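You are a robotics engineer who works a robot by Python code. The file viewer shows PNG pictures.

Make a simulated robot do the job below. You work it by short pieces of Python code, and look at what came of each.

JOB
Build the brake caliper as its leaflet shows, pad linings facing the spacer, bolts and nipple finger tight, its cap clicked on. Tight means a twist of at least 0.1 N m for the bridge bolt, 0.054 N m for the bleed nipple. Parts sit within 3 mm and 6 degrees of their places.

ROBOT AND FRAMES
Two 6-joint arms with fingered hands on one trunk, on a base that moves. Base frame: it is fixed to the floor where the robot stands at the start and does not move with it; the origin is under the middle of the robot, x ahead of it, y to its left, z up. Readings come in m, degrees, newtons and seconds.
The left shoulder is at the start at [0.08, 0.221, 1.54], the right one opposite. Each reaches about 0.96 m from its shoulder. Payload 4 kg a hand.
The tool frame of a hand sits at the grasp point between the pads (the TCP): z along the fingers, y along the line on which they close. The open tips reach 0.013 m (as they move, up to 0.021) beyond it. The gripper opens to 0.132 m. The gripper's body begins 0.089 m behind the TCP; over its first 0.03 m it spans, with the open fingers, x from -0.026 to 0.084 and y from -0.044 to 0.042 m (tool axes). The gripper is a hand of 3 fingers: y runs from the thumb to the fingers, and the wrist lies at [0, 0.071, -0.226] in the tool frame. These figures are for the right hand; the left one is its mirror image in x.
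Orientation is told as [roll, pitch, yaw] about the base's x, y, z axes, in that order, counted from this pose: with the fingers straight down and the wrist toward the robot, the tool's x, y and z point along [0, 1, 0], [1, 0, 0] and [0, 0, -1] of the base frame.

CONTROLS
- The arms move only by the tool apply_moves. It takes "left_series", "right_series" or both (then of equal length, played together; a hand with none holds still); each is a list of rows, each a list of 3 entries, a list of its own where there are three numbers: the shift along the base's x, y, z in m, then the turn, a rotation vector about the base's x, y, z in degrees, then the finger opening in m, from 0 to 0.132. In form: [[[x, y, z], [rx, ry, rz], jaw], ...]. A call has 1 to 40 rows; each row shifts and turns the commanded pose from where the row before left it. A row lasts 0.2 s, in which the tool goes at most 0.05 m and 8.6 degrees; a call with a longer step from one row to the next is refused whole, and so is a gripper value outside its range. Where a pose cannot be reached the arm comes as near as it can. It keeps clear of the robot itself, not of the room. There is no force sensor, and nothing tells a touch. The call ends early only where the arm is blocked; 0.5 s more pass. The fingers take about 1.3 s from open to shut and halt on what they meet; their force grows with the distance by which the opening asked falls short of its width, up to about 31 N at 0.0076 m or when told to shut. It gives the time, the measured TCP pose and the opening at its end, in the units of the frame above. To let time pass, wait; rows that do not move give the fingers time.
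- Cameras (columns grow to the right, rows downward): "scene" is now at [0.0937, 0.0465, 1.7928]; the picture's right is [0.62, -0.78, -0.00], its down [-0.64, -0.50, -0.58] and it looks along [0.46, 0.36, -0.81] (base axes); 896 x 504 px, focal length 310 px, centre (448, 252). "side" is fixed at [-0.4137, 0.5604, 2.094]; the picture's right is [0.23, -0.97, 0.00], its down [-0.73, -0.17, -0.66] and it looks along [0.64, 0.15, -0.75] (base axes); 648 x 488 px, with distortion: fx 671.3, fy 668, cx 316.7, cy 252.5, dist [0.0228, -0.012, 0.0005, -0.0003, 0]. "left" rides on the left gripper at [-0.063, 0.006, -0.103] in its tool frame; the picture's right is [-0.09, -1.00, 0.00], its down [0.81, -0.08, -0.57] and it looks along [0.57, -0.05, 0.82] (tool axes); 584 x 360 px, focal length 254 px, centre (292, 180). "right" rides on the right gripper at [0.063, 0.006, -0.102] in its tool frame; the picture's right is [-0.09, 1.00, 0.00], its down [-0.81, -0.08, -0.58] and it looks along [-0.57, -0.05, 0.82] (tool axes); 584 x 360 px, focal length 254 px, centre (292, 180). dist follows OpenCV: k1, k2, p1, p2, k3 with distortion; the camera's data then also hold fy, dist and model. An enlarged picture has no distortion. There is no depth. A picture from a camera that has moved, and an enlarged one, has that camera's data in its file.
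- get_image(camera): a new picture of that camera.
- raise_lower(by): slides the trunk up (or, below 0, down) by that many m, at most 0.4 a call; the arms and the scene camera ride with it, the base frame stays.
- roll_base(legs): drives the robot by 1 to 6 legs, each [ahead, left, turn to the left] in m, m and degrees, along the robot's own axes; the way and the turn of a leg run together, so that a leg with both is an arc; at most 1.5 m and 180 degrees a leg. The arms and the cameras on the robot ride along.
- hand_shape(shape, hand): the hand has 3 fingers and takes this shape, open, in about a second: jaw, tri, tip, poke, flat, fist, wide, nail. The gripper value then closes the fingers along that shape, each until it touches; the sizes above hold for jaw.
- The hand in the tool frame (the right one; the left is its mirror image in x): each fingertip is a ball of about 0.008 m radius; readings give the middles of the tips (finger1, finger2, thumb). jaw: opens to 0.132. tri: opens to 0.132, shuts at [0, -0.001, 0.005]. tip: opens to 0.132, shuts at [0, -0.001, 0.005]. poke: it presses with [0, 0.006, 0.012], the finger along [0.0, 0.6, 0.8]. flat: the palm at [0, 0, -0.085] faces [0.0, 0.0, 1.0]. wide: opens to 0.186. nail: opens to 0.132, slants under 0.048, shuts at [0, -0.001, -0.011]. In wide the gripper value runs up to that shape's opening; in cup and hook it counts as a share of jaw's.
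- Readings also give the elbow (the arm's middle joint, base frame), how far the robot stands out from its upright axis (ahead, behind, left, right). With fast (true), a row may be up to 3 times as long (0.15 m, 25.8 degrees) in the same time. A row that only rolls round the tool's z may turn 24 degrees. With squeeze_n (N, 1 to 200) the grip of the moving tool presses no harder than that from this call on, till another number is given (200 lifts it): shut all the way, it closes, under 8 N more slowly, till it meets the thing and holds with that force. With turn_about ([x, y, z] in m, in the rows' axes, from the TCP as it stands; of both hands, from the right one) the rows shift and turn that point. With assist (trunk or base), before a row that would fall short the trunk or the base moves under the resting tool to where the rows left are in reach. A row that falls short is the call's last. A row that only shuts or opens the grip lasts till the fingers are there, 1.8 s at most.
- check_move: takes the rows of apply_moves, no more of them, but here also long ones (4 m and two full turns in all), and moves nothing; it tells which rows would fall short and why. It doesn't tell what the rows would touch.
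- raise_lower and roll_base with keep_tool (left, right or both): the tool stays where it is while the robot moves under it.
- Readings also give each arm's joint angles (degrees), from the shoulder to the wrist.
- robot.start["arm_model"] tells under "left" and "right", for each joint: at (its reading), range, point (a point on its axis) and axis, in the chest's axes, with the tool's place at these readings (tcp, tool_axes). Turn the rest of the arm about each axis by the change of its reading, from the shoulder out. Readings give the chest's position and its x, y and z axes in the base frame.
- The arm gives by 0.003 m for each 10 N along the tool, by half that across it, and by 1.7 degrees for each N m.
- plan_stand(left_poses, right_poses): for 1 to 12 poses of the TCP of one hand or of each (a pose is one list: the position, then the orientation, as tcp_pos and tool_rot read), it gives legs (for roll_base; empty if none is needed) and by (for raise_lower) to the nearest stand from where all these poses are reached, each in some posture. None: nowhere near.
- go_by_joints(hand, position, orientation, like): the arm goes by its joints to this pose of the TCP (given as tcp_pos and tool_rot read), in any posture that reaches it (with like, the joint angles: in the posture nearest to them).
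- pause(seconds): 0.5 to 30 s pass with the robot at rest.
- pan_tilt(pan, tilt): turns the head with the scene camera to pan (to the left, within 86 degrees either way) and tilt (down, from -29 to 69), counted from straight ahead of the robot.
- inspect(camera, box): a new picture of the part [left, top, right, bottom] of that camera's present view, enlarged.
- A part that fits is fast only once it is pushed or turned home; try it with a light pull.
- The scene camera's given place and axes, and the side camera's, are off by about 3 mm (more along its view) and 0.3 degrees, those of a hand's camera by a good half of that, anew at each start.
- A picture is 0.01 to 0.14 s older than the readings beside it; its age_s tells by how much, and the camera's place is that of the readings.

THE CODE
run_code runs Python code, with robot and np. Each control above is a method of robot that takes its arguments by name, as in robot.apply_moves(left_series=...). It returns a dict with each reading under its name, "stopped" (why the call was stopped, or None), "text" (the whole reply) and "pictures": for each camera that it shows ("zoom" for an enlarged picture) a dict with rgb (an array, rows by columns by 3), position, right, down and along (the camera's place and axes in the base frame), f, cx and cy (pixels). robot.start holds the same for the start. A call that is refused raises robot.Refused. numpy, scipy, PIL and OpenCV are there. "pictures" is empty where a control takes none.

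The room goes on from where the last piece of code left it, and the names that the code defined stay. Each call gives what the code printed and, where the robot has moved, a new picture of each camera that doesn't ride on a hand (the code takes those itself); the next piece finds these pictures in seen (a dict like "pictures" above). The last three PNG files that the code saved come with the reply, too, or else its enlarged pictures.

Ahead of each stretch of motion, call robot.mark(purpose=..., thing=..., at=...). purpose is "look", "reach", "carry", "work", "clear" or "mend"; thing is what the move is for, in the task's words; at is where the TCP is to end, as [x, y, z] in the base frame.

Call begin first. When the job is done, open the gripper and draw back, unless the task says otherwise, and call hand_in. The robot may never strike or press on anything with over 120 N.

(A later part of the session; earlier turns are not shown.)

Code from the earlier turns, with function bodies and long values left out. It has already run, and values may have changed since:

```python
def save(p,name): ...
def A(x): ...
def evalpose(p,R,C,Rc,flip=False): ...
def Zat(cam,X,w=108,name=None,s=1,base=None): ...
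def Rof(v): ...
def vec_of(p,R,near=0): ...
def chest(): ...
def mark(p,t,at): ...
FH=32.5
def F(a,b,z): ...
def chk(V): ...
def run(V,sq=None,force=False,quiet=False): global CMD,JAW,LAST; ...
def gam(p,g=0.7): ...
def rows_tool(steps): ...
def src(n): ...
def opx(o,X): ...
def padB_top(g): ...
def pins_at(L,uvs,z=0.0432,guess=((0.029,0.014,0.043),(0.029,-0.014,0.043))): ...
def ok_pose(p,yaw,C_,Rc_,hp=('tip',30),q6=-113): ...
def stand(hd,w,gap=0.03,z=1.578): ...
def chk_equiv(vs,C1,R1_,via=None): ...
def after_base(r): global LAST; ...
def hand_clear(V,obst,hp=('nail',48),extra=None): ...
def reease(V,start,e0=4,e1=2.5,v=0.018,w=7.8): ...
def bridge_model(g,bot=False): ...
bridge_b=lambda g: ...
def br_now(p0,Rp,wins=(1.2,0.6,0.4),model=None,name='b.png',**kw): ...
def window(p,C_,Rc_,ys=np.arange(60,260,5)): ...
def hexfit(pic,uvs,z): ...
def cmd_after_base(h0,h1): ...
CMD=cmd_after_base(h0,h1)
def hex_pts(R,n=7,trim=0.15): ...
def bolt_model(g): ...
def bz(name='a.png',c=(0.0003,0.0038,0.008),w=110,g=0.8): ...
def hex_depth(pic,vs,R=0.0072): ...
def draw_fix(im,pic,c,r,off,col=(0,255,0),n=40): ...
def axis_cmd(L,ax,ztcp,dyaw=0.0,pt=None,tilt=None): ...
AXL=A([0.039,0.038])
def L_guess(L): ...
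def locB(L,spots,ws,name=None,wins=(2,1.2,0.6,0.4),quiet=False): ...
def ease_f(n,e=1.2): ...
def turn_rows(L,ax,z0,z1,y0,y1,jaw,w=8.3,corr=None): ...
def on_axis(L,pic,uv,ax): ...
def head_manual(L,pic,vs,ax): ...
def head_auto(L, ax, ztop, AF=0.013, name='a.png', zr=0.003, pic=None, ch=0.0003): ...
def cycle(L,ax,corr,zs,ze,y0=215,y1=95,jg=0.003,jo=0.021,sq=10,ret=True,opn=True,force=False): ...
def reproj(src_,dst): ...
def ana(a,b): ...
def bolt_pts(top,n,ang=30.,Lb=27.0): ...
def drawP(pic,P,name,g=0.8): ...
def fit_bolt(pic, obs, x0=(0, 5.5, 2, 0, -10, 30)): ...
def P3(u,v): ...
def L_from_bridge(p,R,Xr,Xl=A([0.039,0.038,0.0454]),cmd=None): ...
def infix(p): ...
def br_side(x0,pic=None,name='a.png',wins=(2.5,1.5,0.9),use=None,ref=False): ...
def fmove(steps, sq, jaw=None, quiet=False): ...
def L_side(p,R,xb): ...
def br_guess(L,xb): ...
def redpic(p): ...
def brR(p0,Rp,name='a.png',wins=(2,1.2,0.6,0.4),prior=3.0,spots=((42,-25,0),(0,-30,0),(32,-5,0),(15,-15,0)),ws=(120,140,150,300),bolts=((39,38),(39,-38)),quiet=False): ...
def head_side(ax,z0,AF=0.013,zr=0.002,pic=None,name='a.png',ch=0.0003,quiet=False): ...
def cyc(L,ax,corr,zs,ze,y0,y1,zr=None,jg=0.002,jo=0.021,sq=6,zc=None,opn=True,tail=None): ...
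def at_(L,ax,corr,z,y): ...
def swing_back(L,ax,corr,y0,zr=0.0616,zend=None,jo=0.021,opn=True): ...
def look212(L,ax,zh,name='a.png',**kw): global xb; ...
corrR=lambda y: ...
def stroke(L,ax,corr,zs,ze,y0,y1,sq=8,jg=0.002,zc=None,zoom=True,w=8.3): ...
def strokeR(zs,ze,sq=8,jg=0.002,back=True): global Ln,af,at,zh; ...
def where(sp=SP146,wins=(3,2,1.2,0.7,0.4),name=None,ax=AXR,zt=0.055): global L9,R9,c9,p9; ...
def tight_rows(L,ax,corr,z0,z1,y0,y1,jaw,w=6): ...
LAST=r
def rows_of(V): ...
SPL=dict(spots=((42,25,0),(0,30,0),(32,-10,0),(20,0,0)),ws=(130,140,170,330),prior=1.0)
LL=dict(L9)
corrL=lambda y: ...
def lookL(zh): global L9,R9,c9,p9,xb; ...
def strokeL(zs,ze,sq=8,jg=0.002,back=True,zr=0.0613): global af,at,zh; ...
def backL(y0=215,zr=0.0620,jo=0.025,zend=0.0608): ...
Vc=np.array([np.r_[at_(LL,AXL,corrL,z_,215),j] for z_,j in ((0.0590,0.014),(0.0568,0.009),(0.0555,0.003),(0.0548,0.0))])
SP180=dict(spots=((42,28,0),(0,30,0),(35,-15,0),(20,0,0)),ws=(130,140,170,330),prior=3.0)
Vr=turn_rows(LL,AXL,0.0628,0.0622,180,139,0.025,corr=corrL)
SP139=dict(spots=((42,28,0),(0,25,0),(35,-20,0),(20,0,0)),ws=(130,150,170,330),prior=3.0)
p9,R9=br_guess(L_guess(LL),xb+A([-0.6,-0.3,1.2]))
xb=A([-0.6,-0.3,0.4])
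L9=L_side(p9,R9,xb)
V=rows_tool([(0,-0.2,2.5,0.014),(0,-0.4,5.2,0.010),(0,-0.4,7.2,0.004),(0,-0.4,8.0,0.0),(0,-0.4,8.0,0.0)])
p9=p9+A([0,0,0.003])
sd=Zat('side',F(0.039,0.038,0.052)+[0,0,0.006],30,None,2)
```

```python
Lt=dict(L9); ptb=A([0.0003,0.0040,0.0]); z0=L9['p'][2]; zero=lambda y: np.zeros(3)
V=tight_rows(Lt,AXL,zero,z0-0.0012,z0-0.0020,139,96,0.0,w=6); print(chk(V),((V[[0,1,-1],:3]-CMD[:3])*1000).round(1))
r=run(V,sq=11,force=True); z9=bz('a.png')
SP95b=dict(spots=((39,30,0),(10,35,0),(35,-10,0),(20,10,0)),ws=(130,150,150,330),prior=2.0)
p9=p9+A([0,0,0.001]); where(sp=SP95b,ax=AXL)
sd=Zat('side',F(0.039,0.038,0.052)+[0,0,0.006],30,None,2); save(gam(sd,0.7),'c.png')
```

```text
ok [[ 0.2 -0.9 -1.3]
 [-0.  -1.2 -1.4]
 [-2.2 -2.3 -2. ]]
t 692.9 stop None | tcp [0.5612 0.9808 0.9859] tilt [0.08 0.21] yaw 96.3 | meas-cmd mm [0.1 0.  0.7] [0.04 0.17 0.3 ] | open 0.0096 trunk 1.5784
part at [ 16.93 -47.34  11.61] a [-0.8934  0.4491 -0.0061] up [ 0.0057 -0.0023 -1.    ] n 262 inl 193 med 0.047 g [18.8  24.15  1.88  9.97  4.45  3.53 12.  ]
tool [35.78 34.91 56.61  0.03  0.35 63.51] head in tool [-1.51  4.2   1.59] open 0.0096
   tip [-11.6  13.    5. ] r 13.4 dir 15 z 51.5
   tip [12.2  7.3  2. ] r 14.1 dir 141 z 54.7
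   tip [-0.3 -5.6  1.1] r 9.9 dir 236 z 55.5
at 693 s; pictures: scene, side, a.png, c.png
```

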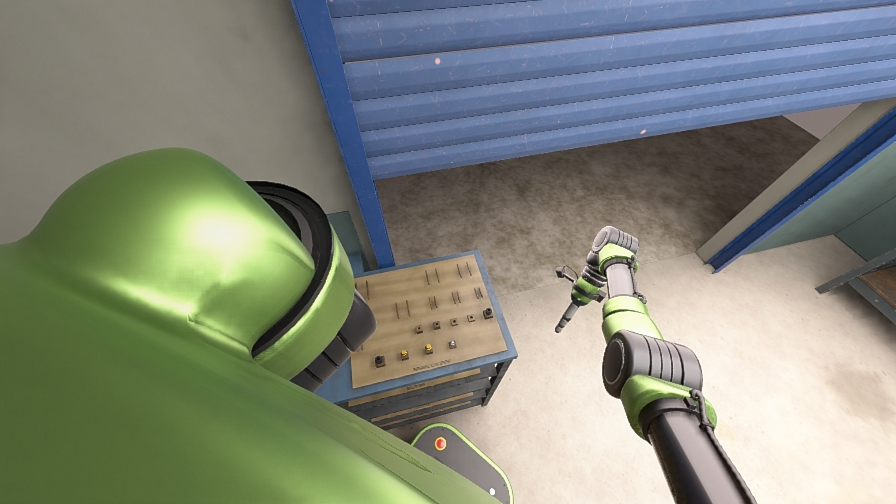

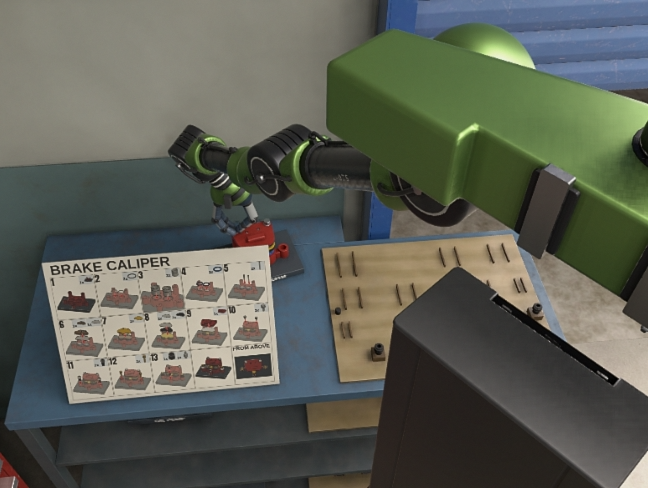

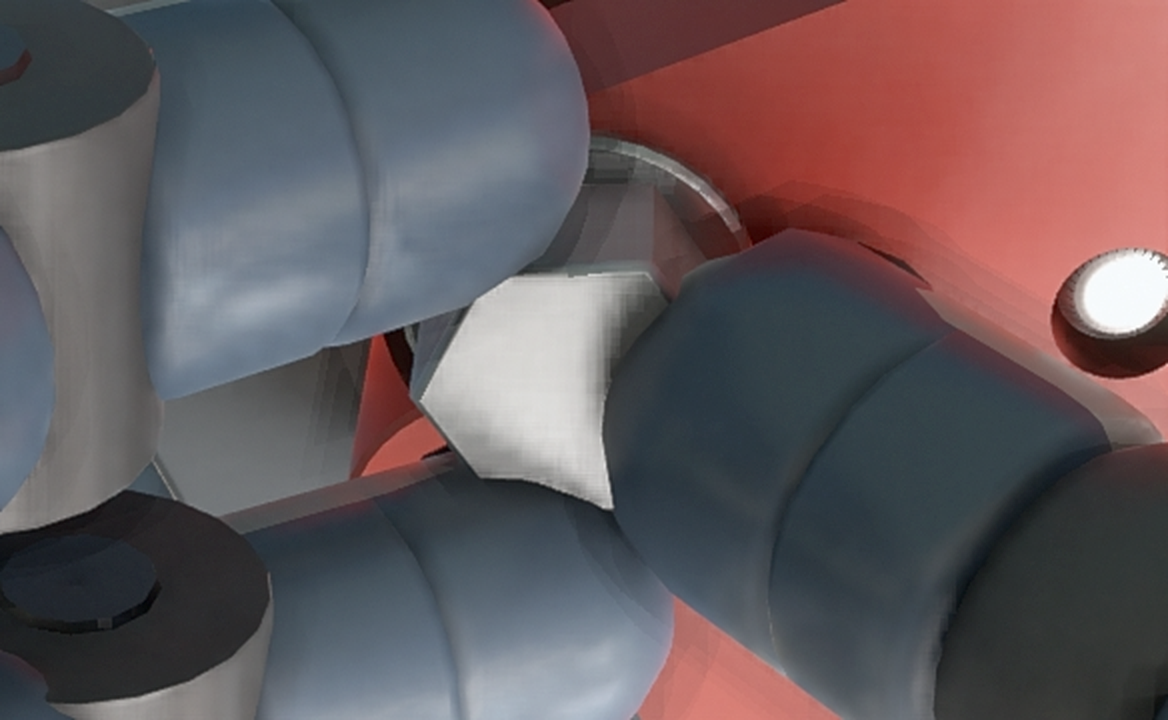

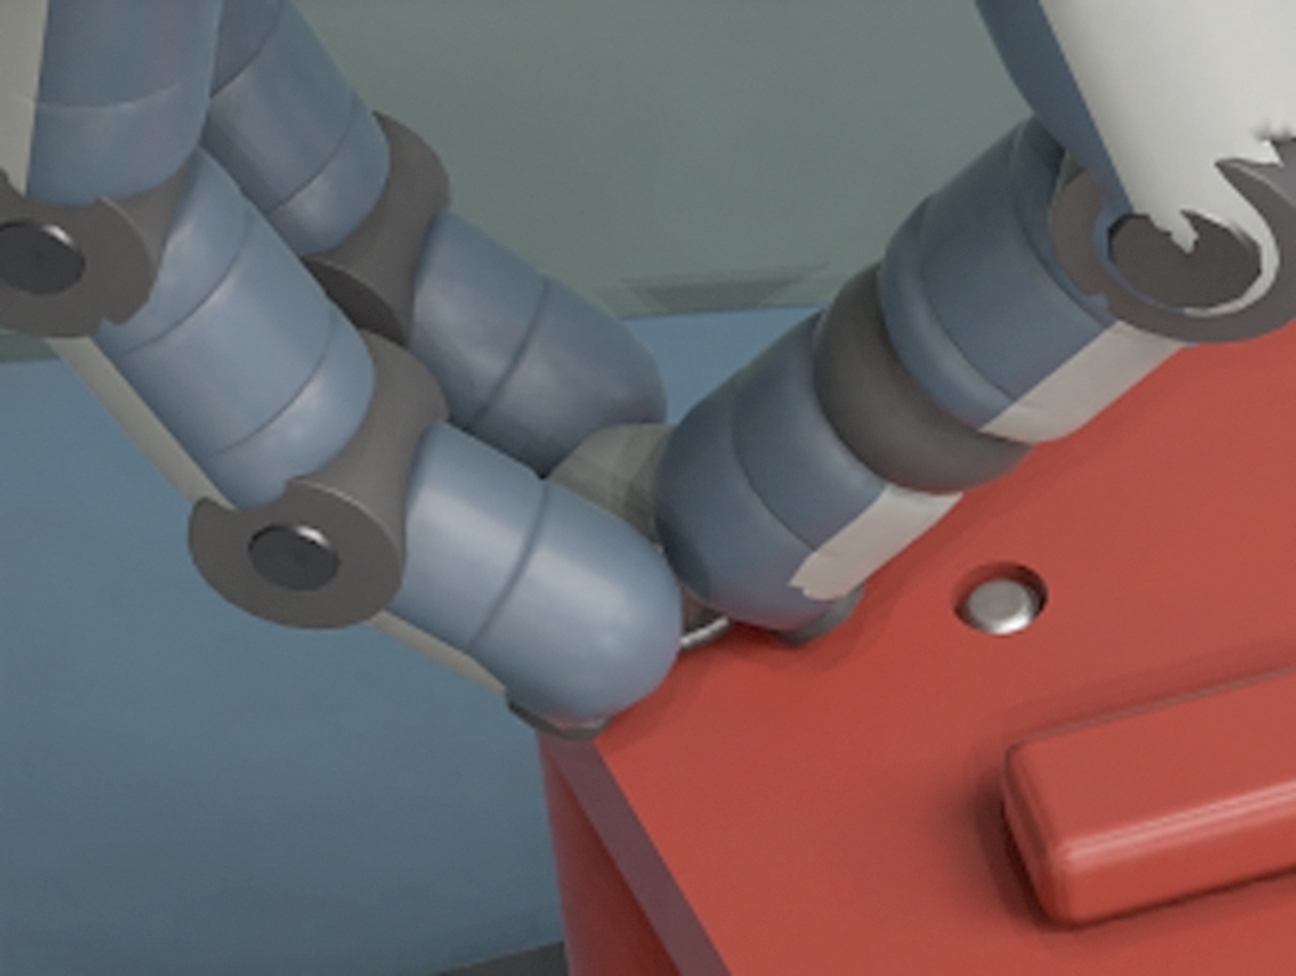

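```python
ptb=A([0.0,0.0036,0.0]); C_,Rc_=chest()
for tl in ((0,0),(4,0),(-4,0),(0,4),(0,-4)):
    out=[]
    for y in (215,218,221,224,227,230):
        v=axis_cmd(LL,AXL,0.056,y-215,tilt=tl); e=evalpose(v[:3],Rof(v),C_,Rc_); out.append((y,None if e is None else round(e[1],1),None if e is None else round(e[2],3)))
    print(tl,out)
for y in (218,221,224,227):
    Vr=turn_rows(LL,AXL,0.0628,0.0622,96,y,0.025,corr=corrL); print(y,chk(Vr)[:150])
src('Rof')
```

```text
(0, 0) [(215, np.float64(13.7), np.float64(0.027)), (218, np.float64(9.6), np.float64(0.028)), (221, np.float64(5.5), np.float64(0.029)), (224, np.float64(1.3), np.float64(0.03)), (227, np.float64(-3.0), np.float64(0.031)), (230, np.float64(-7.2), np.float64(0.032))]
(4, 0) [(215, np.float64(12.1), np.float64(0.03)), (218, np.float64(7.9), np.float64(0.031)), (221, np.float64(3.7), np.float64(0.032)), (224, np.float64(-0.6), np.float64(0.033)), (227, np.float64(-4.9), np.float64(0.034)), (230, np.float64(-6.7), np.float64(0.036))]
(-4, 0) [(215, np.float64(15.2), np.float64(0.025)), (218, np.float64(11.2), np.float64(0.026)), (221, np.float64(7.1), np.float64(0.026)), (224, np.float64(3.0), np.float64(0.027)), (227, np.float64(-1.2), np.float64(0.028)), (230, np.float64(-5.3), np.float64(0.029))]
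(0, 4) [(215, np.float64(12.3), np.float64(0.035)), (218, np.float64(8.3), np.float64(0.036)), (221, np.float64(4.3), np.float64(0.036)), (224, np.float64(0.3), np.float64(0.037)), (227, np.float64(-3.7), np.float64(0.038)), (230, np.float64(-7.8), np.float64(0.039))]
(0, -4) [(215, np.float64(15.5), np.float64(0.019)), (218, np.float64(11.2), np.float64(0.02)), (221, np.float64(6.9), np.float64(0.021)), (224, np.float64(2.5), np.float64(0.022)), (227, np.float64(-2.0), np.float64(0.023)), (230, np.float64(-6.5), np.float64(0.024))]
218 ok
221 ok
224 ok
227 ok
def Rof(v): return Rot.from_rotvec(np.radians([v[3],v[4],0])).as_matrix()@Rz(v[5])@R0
at 693 s; pictures: scene, side
```

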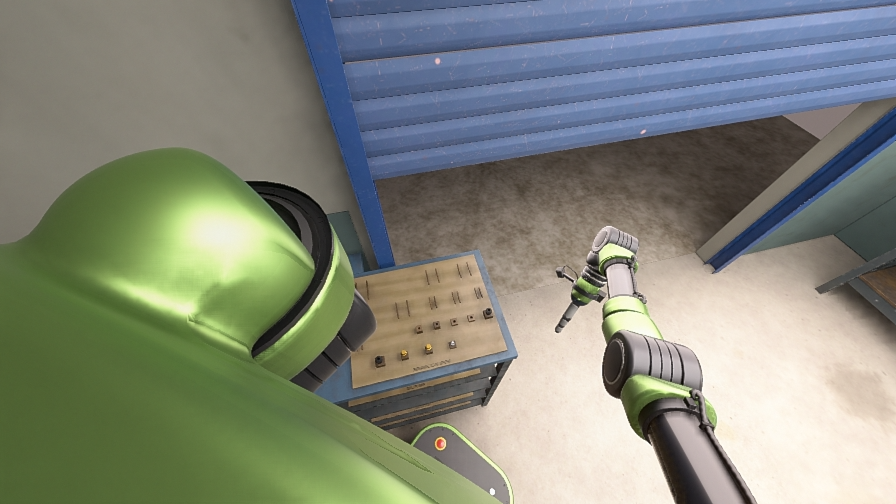

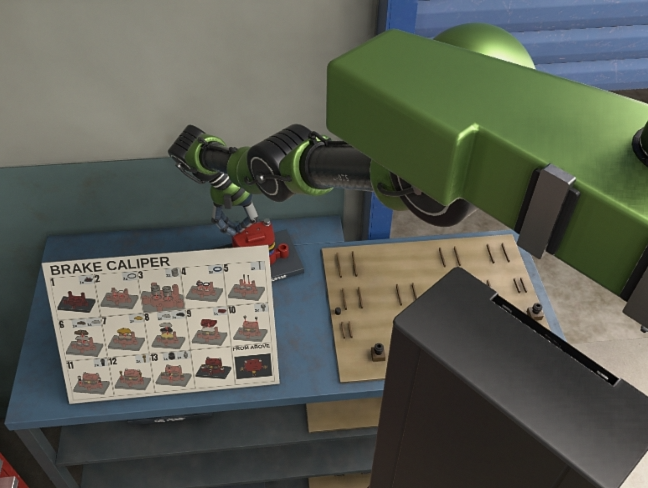

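```python
import linecache
ptb=A([0.0,0.0036,0.0])
mark('work','bridge bolt',at_(LL,AXL,corrL,0.0622,223))
V=[np.r_[at_(LL,AXL,corrL,0.0575,96),0.012],np.r_[at_(LL,AXL,corrL,0.0622,96),0.024]]
Vr=turn_rows(LL,AXL,0.0628,0.0622,96,223,0.025,corr=corrL); Vr[-2,6]=0.022; Vr[-1,6]=0.018
V=np.vstack(V+[Vr]); print(chk(V), ((V[:2,:3]-CMD[:3])*1000).round(1)); 
if chk(V)=='ok':
    run(V,force=True); print(LAST['left_fingertips'],LAST['left_opening'])
    xb=A([-0.6,-0.3,0.4])
    p9,R9=br_guess(L_guess(LL),xb); c9=CMD.copy()
    where(sp=SPL,ax=AXL,name='a.png'); head_auto(L9,AXL,0.055,name='b.png',zr=0.0012); print('dev',((L9['p']-L_guess(LL)['p'])*1000).round(2))
```

```text
ok [[-0.8  1.5  5.3]
 [-0.8  1.5 10. ]]
t 697.3 stop None | tcp [0.5634 0.9877 0.992 ] tilt [-0.41  0.3 ] yaw 223.0 | meas-cmd mm [ 0.8 -0.6 -3.2] [-0.34 -0.29  0.  ] | open 0.0181 trunk 1.5788
[[-0.0126, 0.0168, 0.0051], [0.0126, 0.0155, 0.0057], [-0.0003, -0.0172, 0.0045]] 0.0181
part at [30.8  49.67 17.01] a [ 0.1718 -0.9851  0.0009] up [ 0.0041 -0.0002 -1.    ] n 135 inl 100 med 0.074 g [18.8  24.15  1.88  9.97  4.45  3.53 12.  ]
tool [ 42.93  39.2   62.09  -0.23  -0.05 190.09] head in tool [0.46 4.08 7.1 ] open 0.0181
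   tip [-12.2  18.1   5.1] r 18.9 dir 148 z 56.9
   tip [13.  16.8  5.7] r 17.9 dir 235 z 56.4
   tip [  0.1 -15.9   4.5] r 20.0 dir 11 z 57.6
top z 54.79 side 0.01 scale 0.978 flat in tool 58.5 in fixture 41.6 tool [0.46 4.09 7.3 ] score 6.23
dev [ 0.4   0.53 -0.11]
at 697 s; pictures: scene, side, a.png, b.png
```

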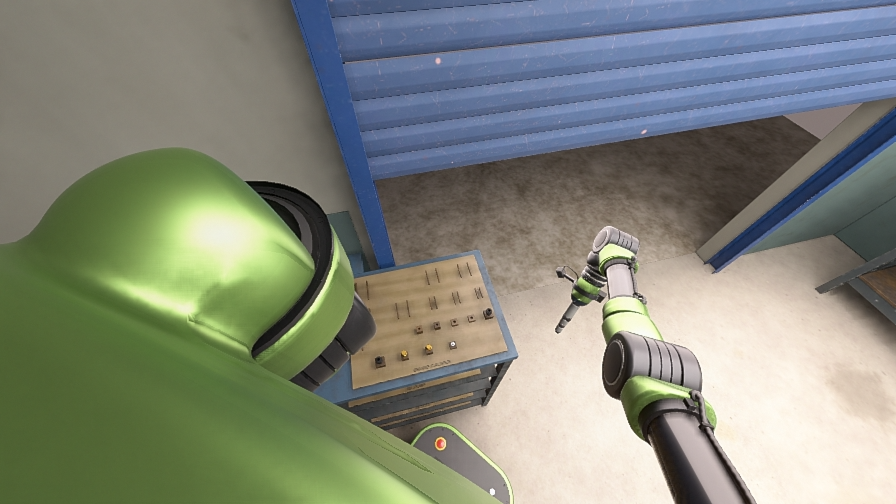

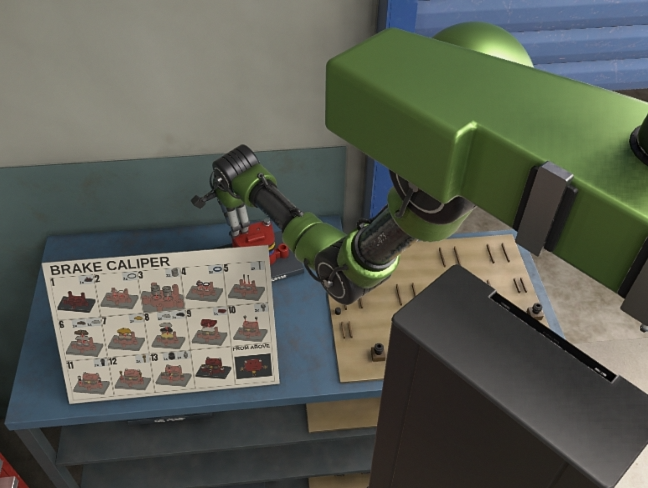

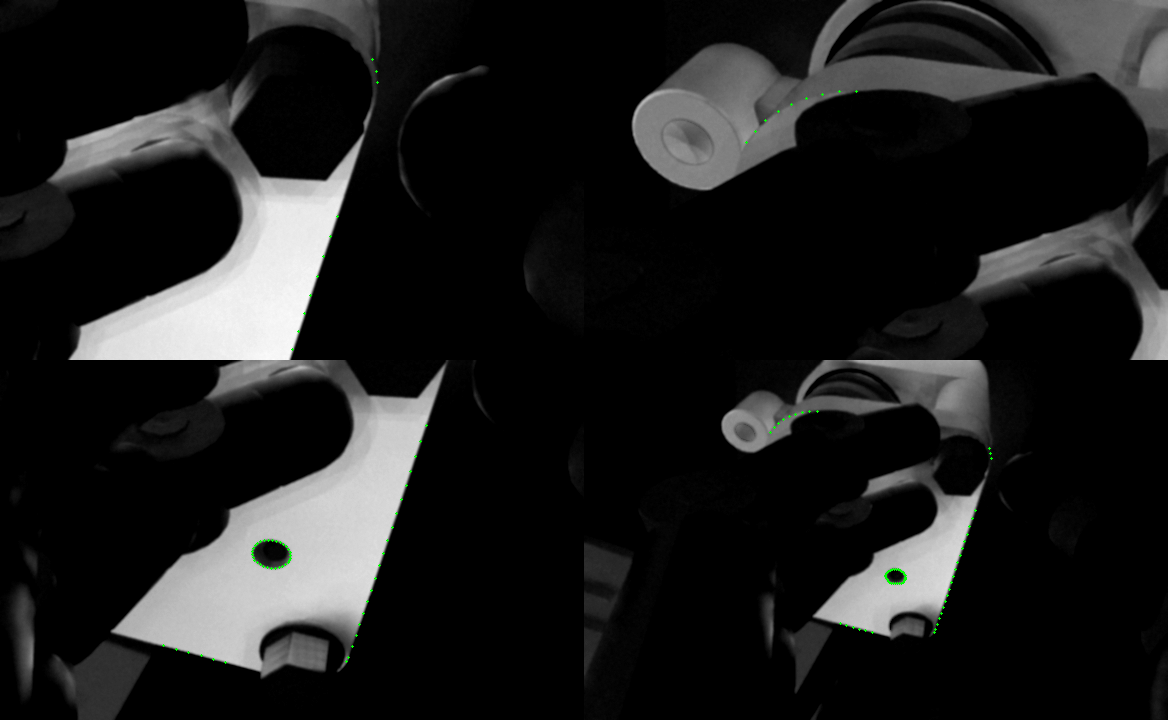

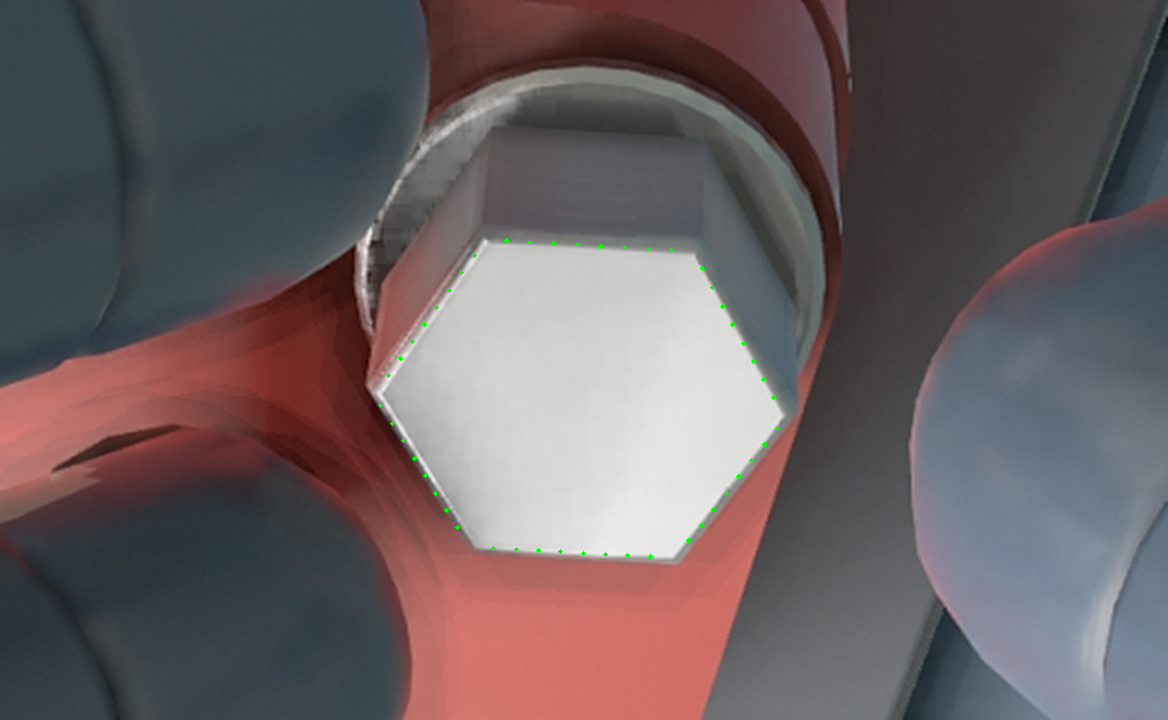

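```python
V=rows_tool([(0.1,0.1,2.5,0.014),(0.2,0.2,5.2,0.010),(0.3,0.2,7.2,0.004),(0.3,0.2,8.0,0.0),(0.3,0.2,8.0,0.0)])
print(chk(V))
r=run(V,sq=8,force=True); z9=bz('a.png'); p9=p9+A([0,0,0.003]); where(sp=SPL,ax=AXL)
sd=Zat('side',F(0.039,0.038,0.052)+[0,0,0.006],30,None,2); save(gam(sd,0.7),'c.png')
```

```text
ok
t 698.9 stop None | tcp [0.5639 0.9884 0.9893] tilt [-0.56  0.3 ] yaw 223.0 | meas-cmd mm [1.4 0.5 2.1] [-0.49 -0.28  0.  ] | open 0.0067 trunk 1.578
part at [30.64 49.91 14.39] a [ 0.1733 -0.9849 -0.0046] up [ 0.0034  0.0053 -1.    ] n 124 inl 92 med 0.055 g [18.8  24.15  1.88  9.97  4.45  3.53 12.  ]
tool [ 43.23  39.14  59.22  -0.25   0.26 190.18] head in tool [0.36 4.34 4.24] open 0.0067
   tip [-11.4  11.4   4.8] r 13.7 dir 131 z 54.4
   tip [12.7 12.1  4.5] r 14.6 dir 248 z 54.8
   tip [  0.8 -10.2   5. ] r 14.5 dir 8 z 54.2
at 699 s; pictures: scene, side, a.png, c.png
```

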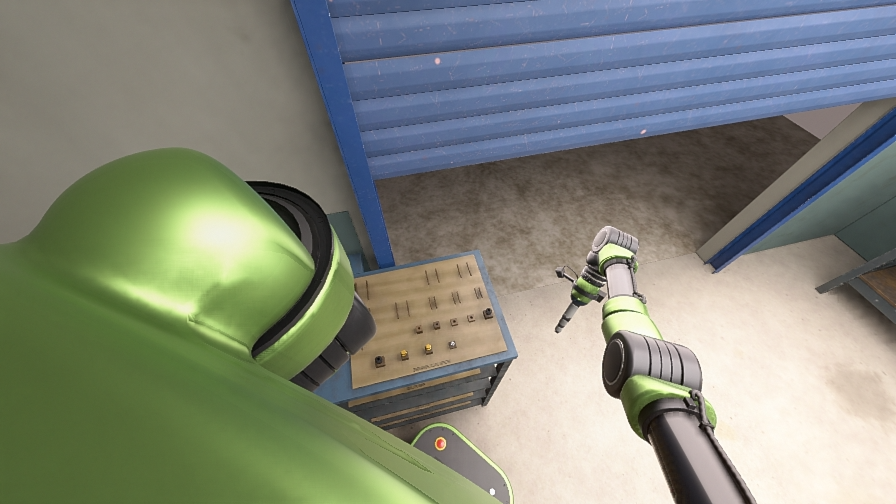

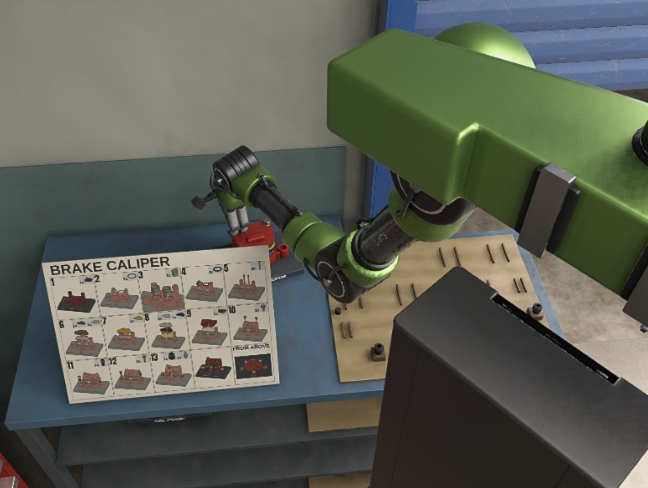

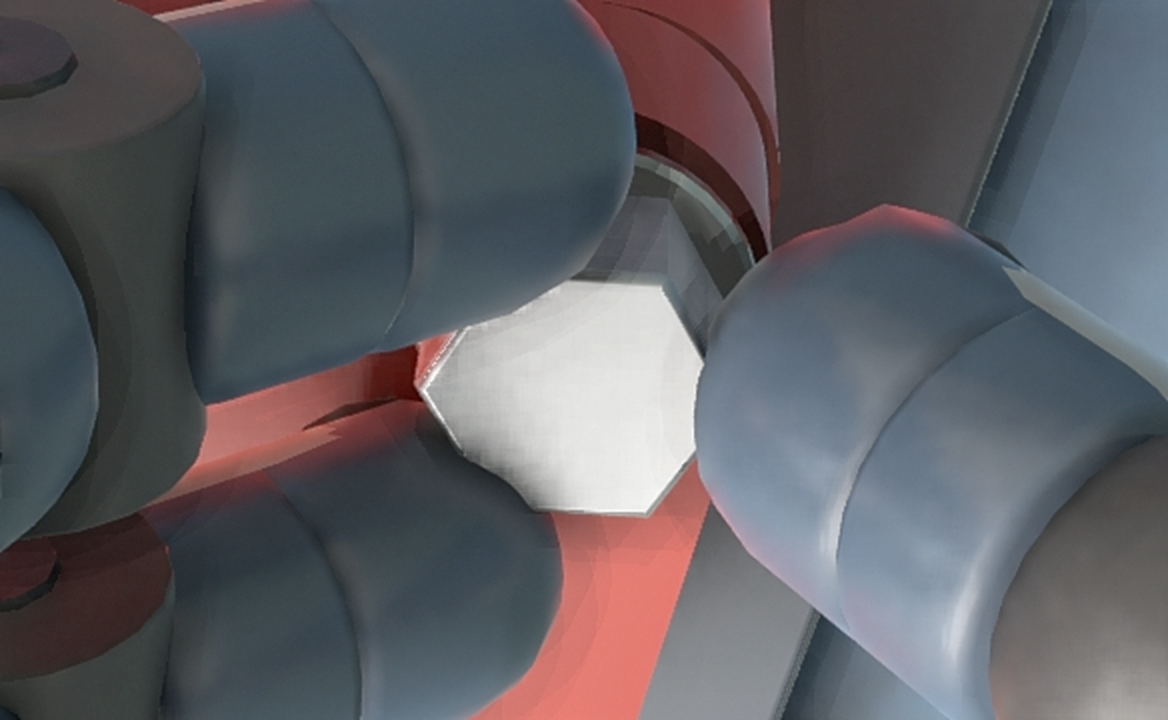

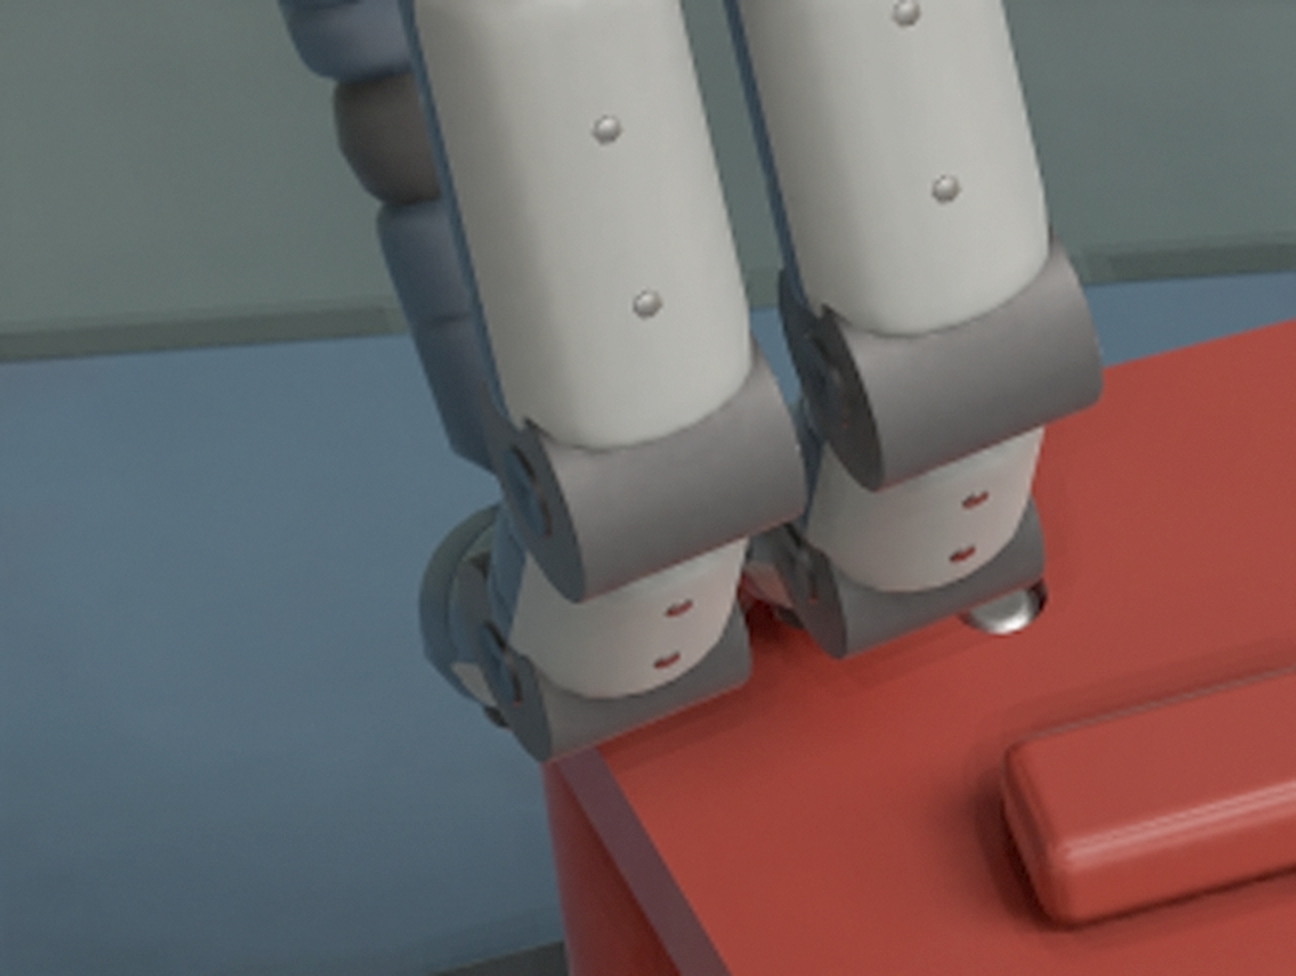

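```python
Lt=dict(L9); ptb=A([0.0003,0.0041,0.0]); z0=L9['p'][2]
V=tight_rows(Lt,AXL,zero,z0-0.0015,z0-0.0025,223,179,0.0,w=6); 
V=np.vstack([np.r_[CMD[:3]+[0,0,-0.001],CMD[3:],0.0],V]); print(chk(V),((V[[0,1,-1],:3]-CMD[:3])*1000).round(1))
mark('work','bridge bolt',V[-1])
r=run(V,sq=15,force=True); z9=bz('a.png')
where(sp=SP180,ax=AXL)
sd=Zat('side',F(0.039,0.038,0.052)+[0,0,0.006],30,None,2); save(gam(sd,0.7),'c.png')
```

```text
ok [[ 0.   0.  -1. ]
 [ 0.  -0.4 -1.6]
 [ 1.2 -3.  -2.5]]
t 701.5 stop None | tcp [0.5657 0.9829 0.9882] tilt [0.5 0.5] yaw 179.5 | meas-cmd mm [ 2.  -2.   3.5] [-0.04  0.34  0.5 ] | open 0.007 trunk 1.5786
part at [51.96 16.63 13.24] a [-0.553  -0.8332  0.0075] up [-0.0138  0.0002 -0.9999] n 165 inl 125 med 0.043 g [18.8  24.15  1.88  9.97  4.45  3.53 12.  ]
tool [ 41.82  34.18  59.15   0.67  -0.42 146.63] head in tool [-1.58  4.46  4.18] open 0.007
   tip [-11.7  13.1   4.2] r 13.3 dir 97 z 55.1
   tip [13.   6.8  3.7] r 14.8 dir 227 z 55.3
   tip [ 0.3 -7.   1.7] r 11.6 dir 317 z 57.4
at 702 s; pictures: scene, side, a.png, c.png
```

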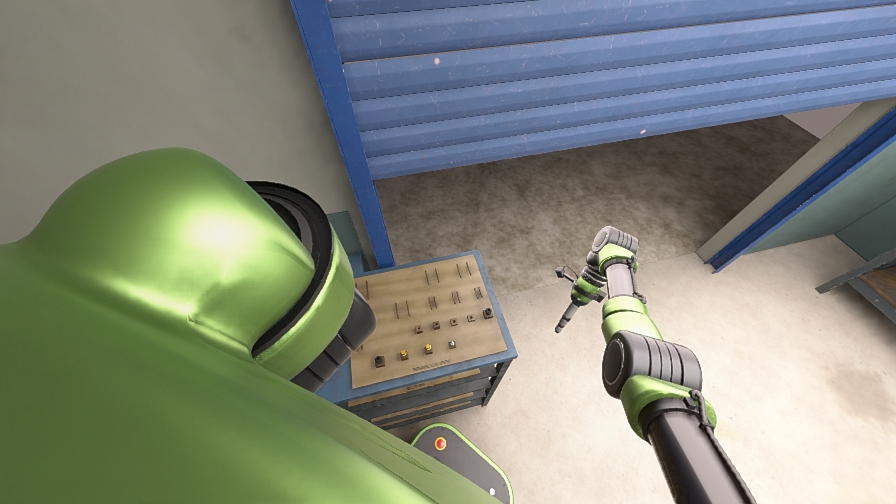

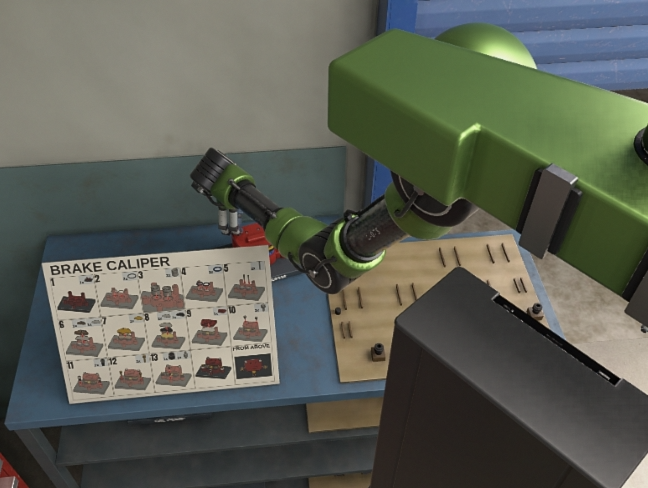

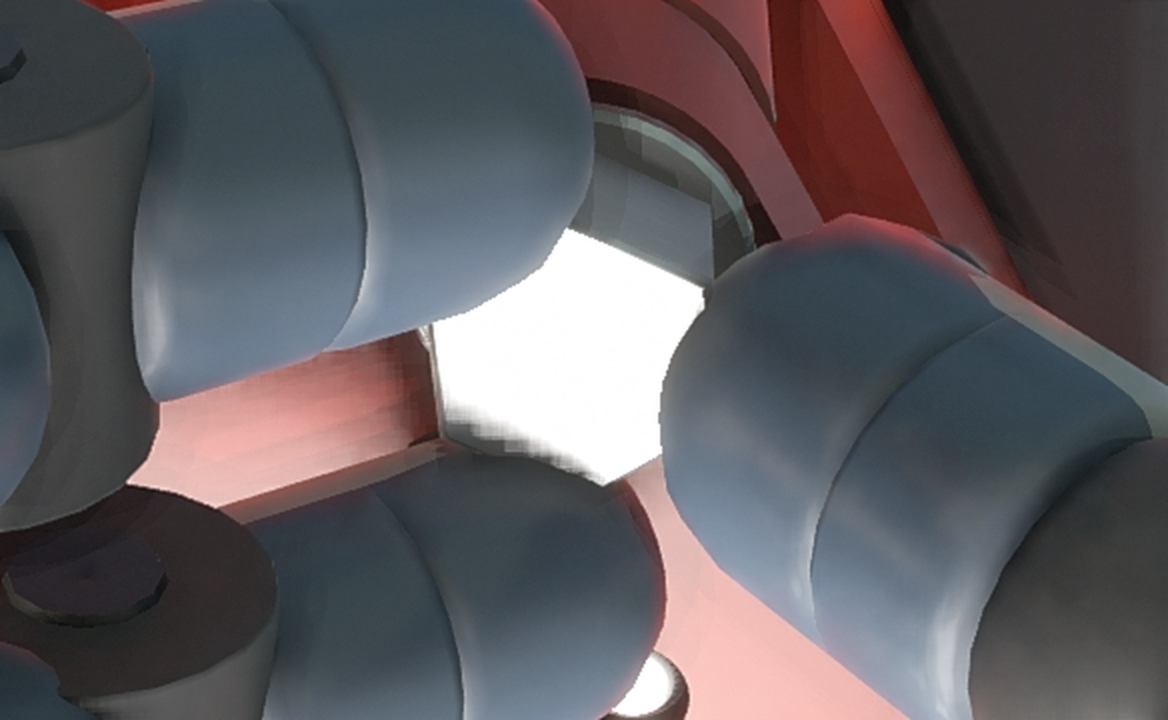

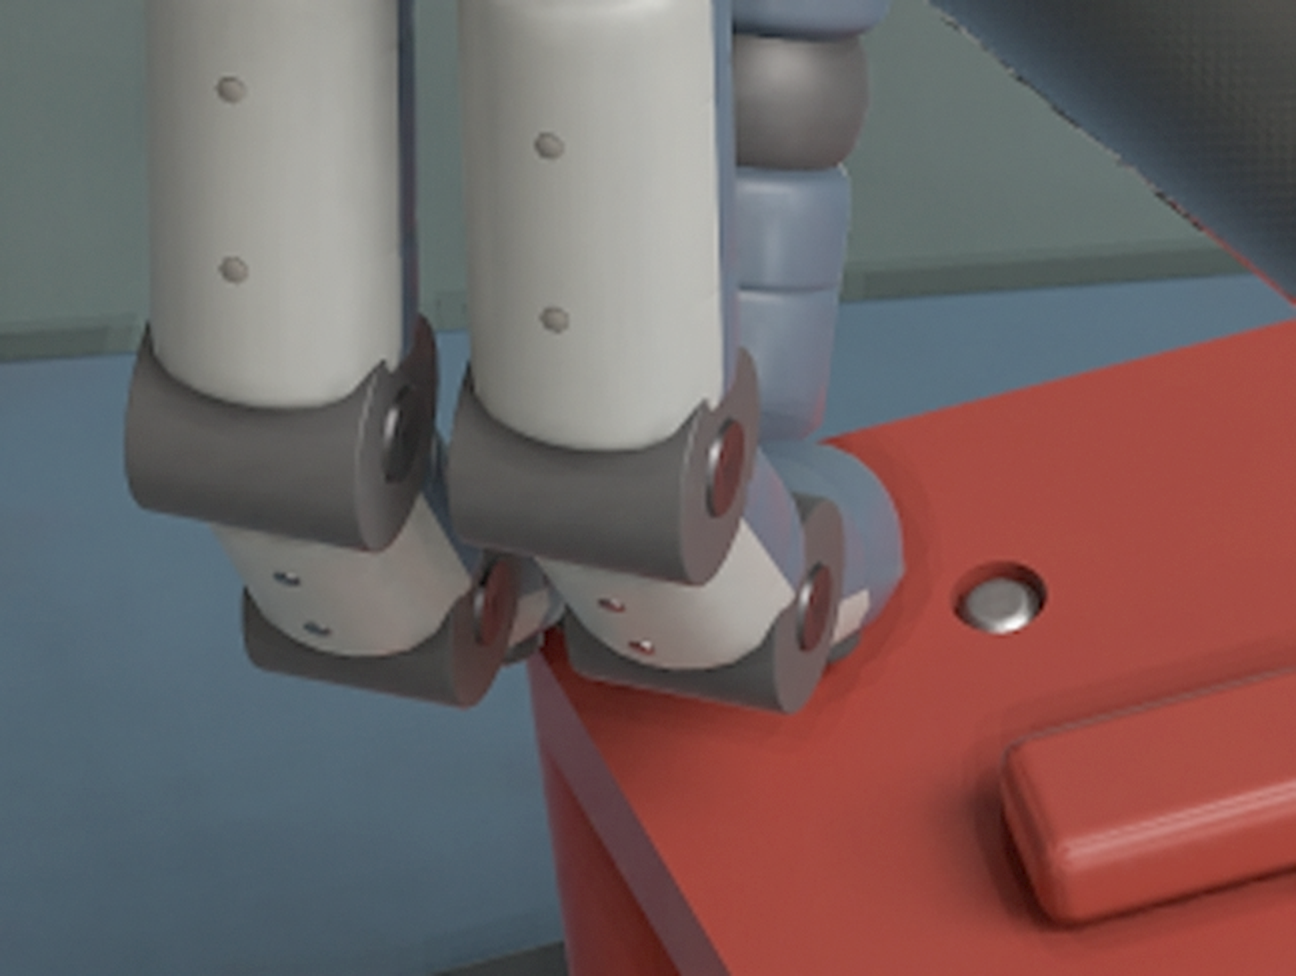

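```python
head_auto(L9,AXL,0.055,name='b.png',zr=0.0012)
print(LAST['text'])
```

```text
top z 54.86 side -0.05 scale 0.972 flat in tool 21.3 in fixture 35.3 tool [-1.58  4.4   4.32] score 4.09
time: 701.5
left_tcp_pos: [0.5657, 0.9829, 0.9882]
left_tool_rot: [-0.5, -0.5, 179.5]
left_opening: 0.007
left_shape: tri
left_fingertips: [[-0.0121, 0.0118, 0.0042], [0.0126, 0.0055, 0.0037], [-0.0001, -0.0083, 0.0017]]
left_joint angles: [89.3, 24.3, 0.0, 65.6, 34.7, -69.3, 116.4]
left_elbow: [0.3075, 0.6983, 1.2521]
right_tcp_pos: [0.5222, 0.0747, 1.0258]
right_tool_rot: [0.1, 0.1, -32.8]
right_opening: 0.1318
right_shape: jaw
right_fingertips: [[0.0123, 0.0743, 0.0048], [-0.0126, 0.0739, 0.0047], [0.0, -0.0755, 0.0044]]
right_joint angles: [-20.9, 48.7, 0.0, 29.7, 14.7, -115.7, 22.8]
right_elbow: [0.2609, 0.1073, 1.3581]
left joints allow a turn about the tool's z of: [70.0, -40.0]
trunk travel left (down, up): [-0.831, 0.009]
robot x, y, heading: [0.0118, 0.3981, -33.0]
stands out: [0.738, 0.29, 0.867, 0.314]
chest position: [0.0157, 0.3971, 1.5786]
chest axes: [[0.8392, -0.5438, -0.0019], [0.5438, 0.8392, 0.0004], [0.0014, -0.0013, 1.0]]
head pan, tilt: [38.4, 54.2]
at 702 s; pictures: b.png
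```

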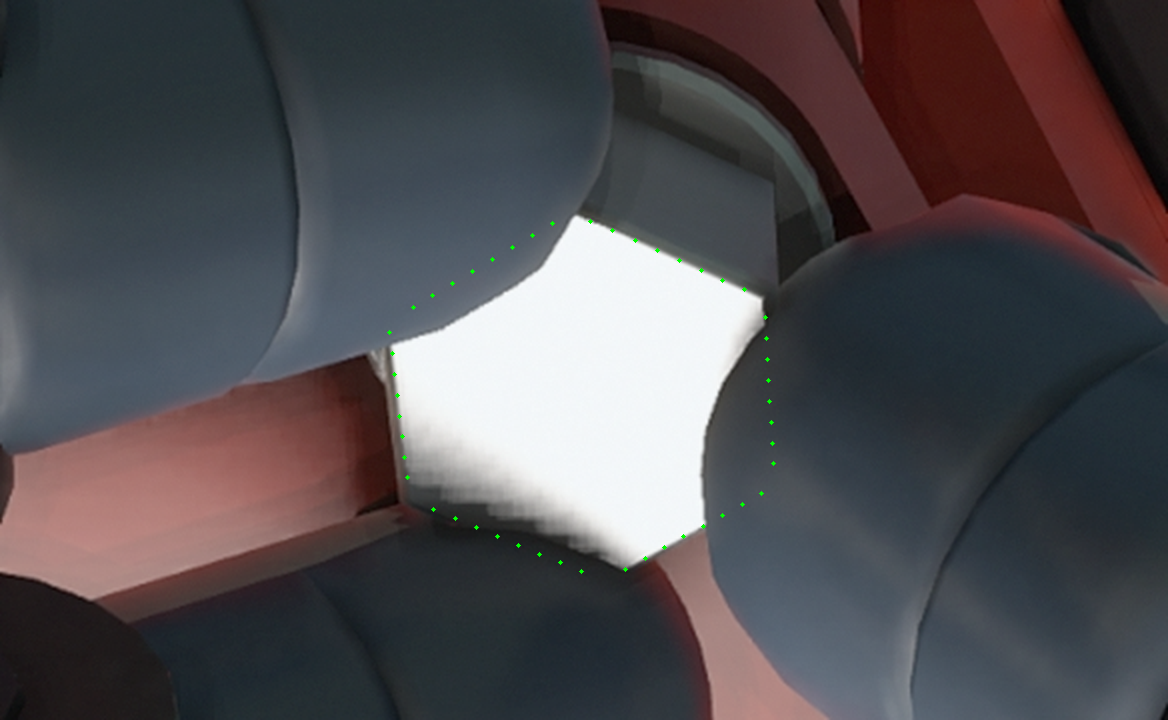

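```python
V=tight_rows(Lt,AXL,zero,z0-0.0025,z0-0.0027,179,163,0.0,w=6); print(chk(V),((V[[0,1,-1],:3]-CMD[:3])*1000).round(1))
mark('work','bridge bolt',V[-1])
r=run(V,sq=17,force=True); z9=bz('a.png')
where(sp=SP180,ax=AXL); head_auto(L9,AXL,0.055,name='b.png',zr=0.0012)
sd=Zat('side',F(0.039,0.038,0.052)+[0,0,0.006],30,None,2); save(gam(sd,0.7),'c.png')
```

```text
ok [[ 0.  -0.2 -0. ]
 [-0.  -0.6 -0.1]
 [-0.1 -1.1 -0.2]]
t 702.9 stop None | tcp [0.5667 0.982  0.9888] tilt [ 0.73 -0.01] yaw 163.4 | meas-cmd mm [ 3.1 -1.8  4.3] [ 0.16 -0.01  0.4 ] | open 0.0076 trunk 1.5785
part at [53.46  2.43 12.95] a [-0.7622 -0.6473  0.0098] up [-0.0141  0.0015 -0.9999] n 176 inl 129 med 0.051 g [18.8  24.15  1.88  9.97  4.45  3.53 12.  ]
tool [ 41.53  32.86  58.9    0.59  -0.56 130.54] head in tool [-1.36  5.54  3.92] open 0.0076
   tip [-11.7  13.1   4.2] r 12.8 dir 77 z 54.9
   tip [12.3  7.   3.6] r 13.7 dir 214 z 55.1
   tip [ 0.3 -7.   1.7] r 12.7 dir 303 z 57.2
top z 54.9 side 0.1 scale 0.989 flat in tool 10.2 in fixture 30.4 tool [-1.36  5.65  4.03] score 3.54
at 703 s; pictures: scene, side, a.png, b.png, c.png
```

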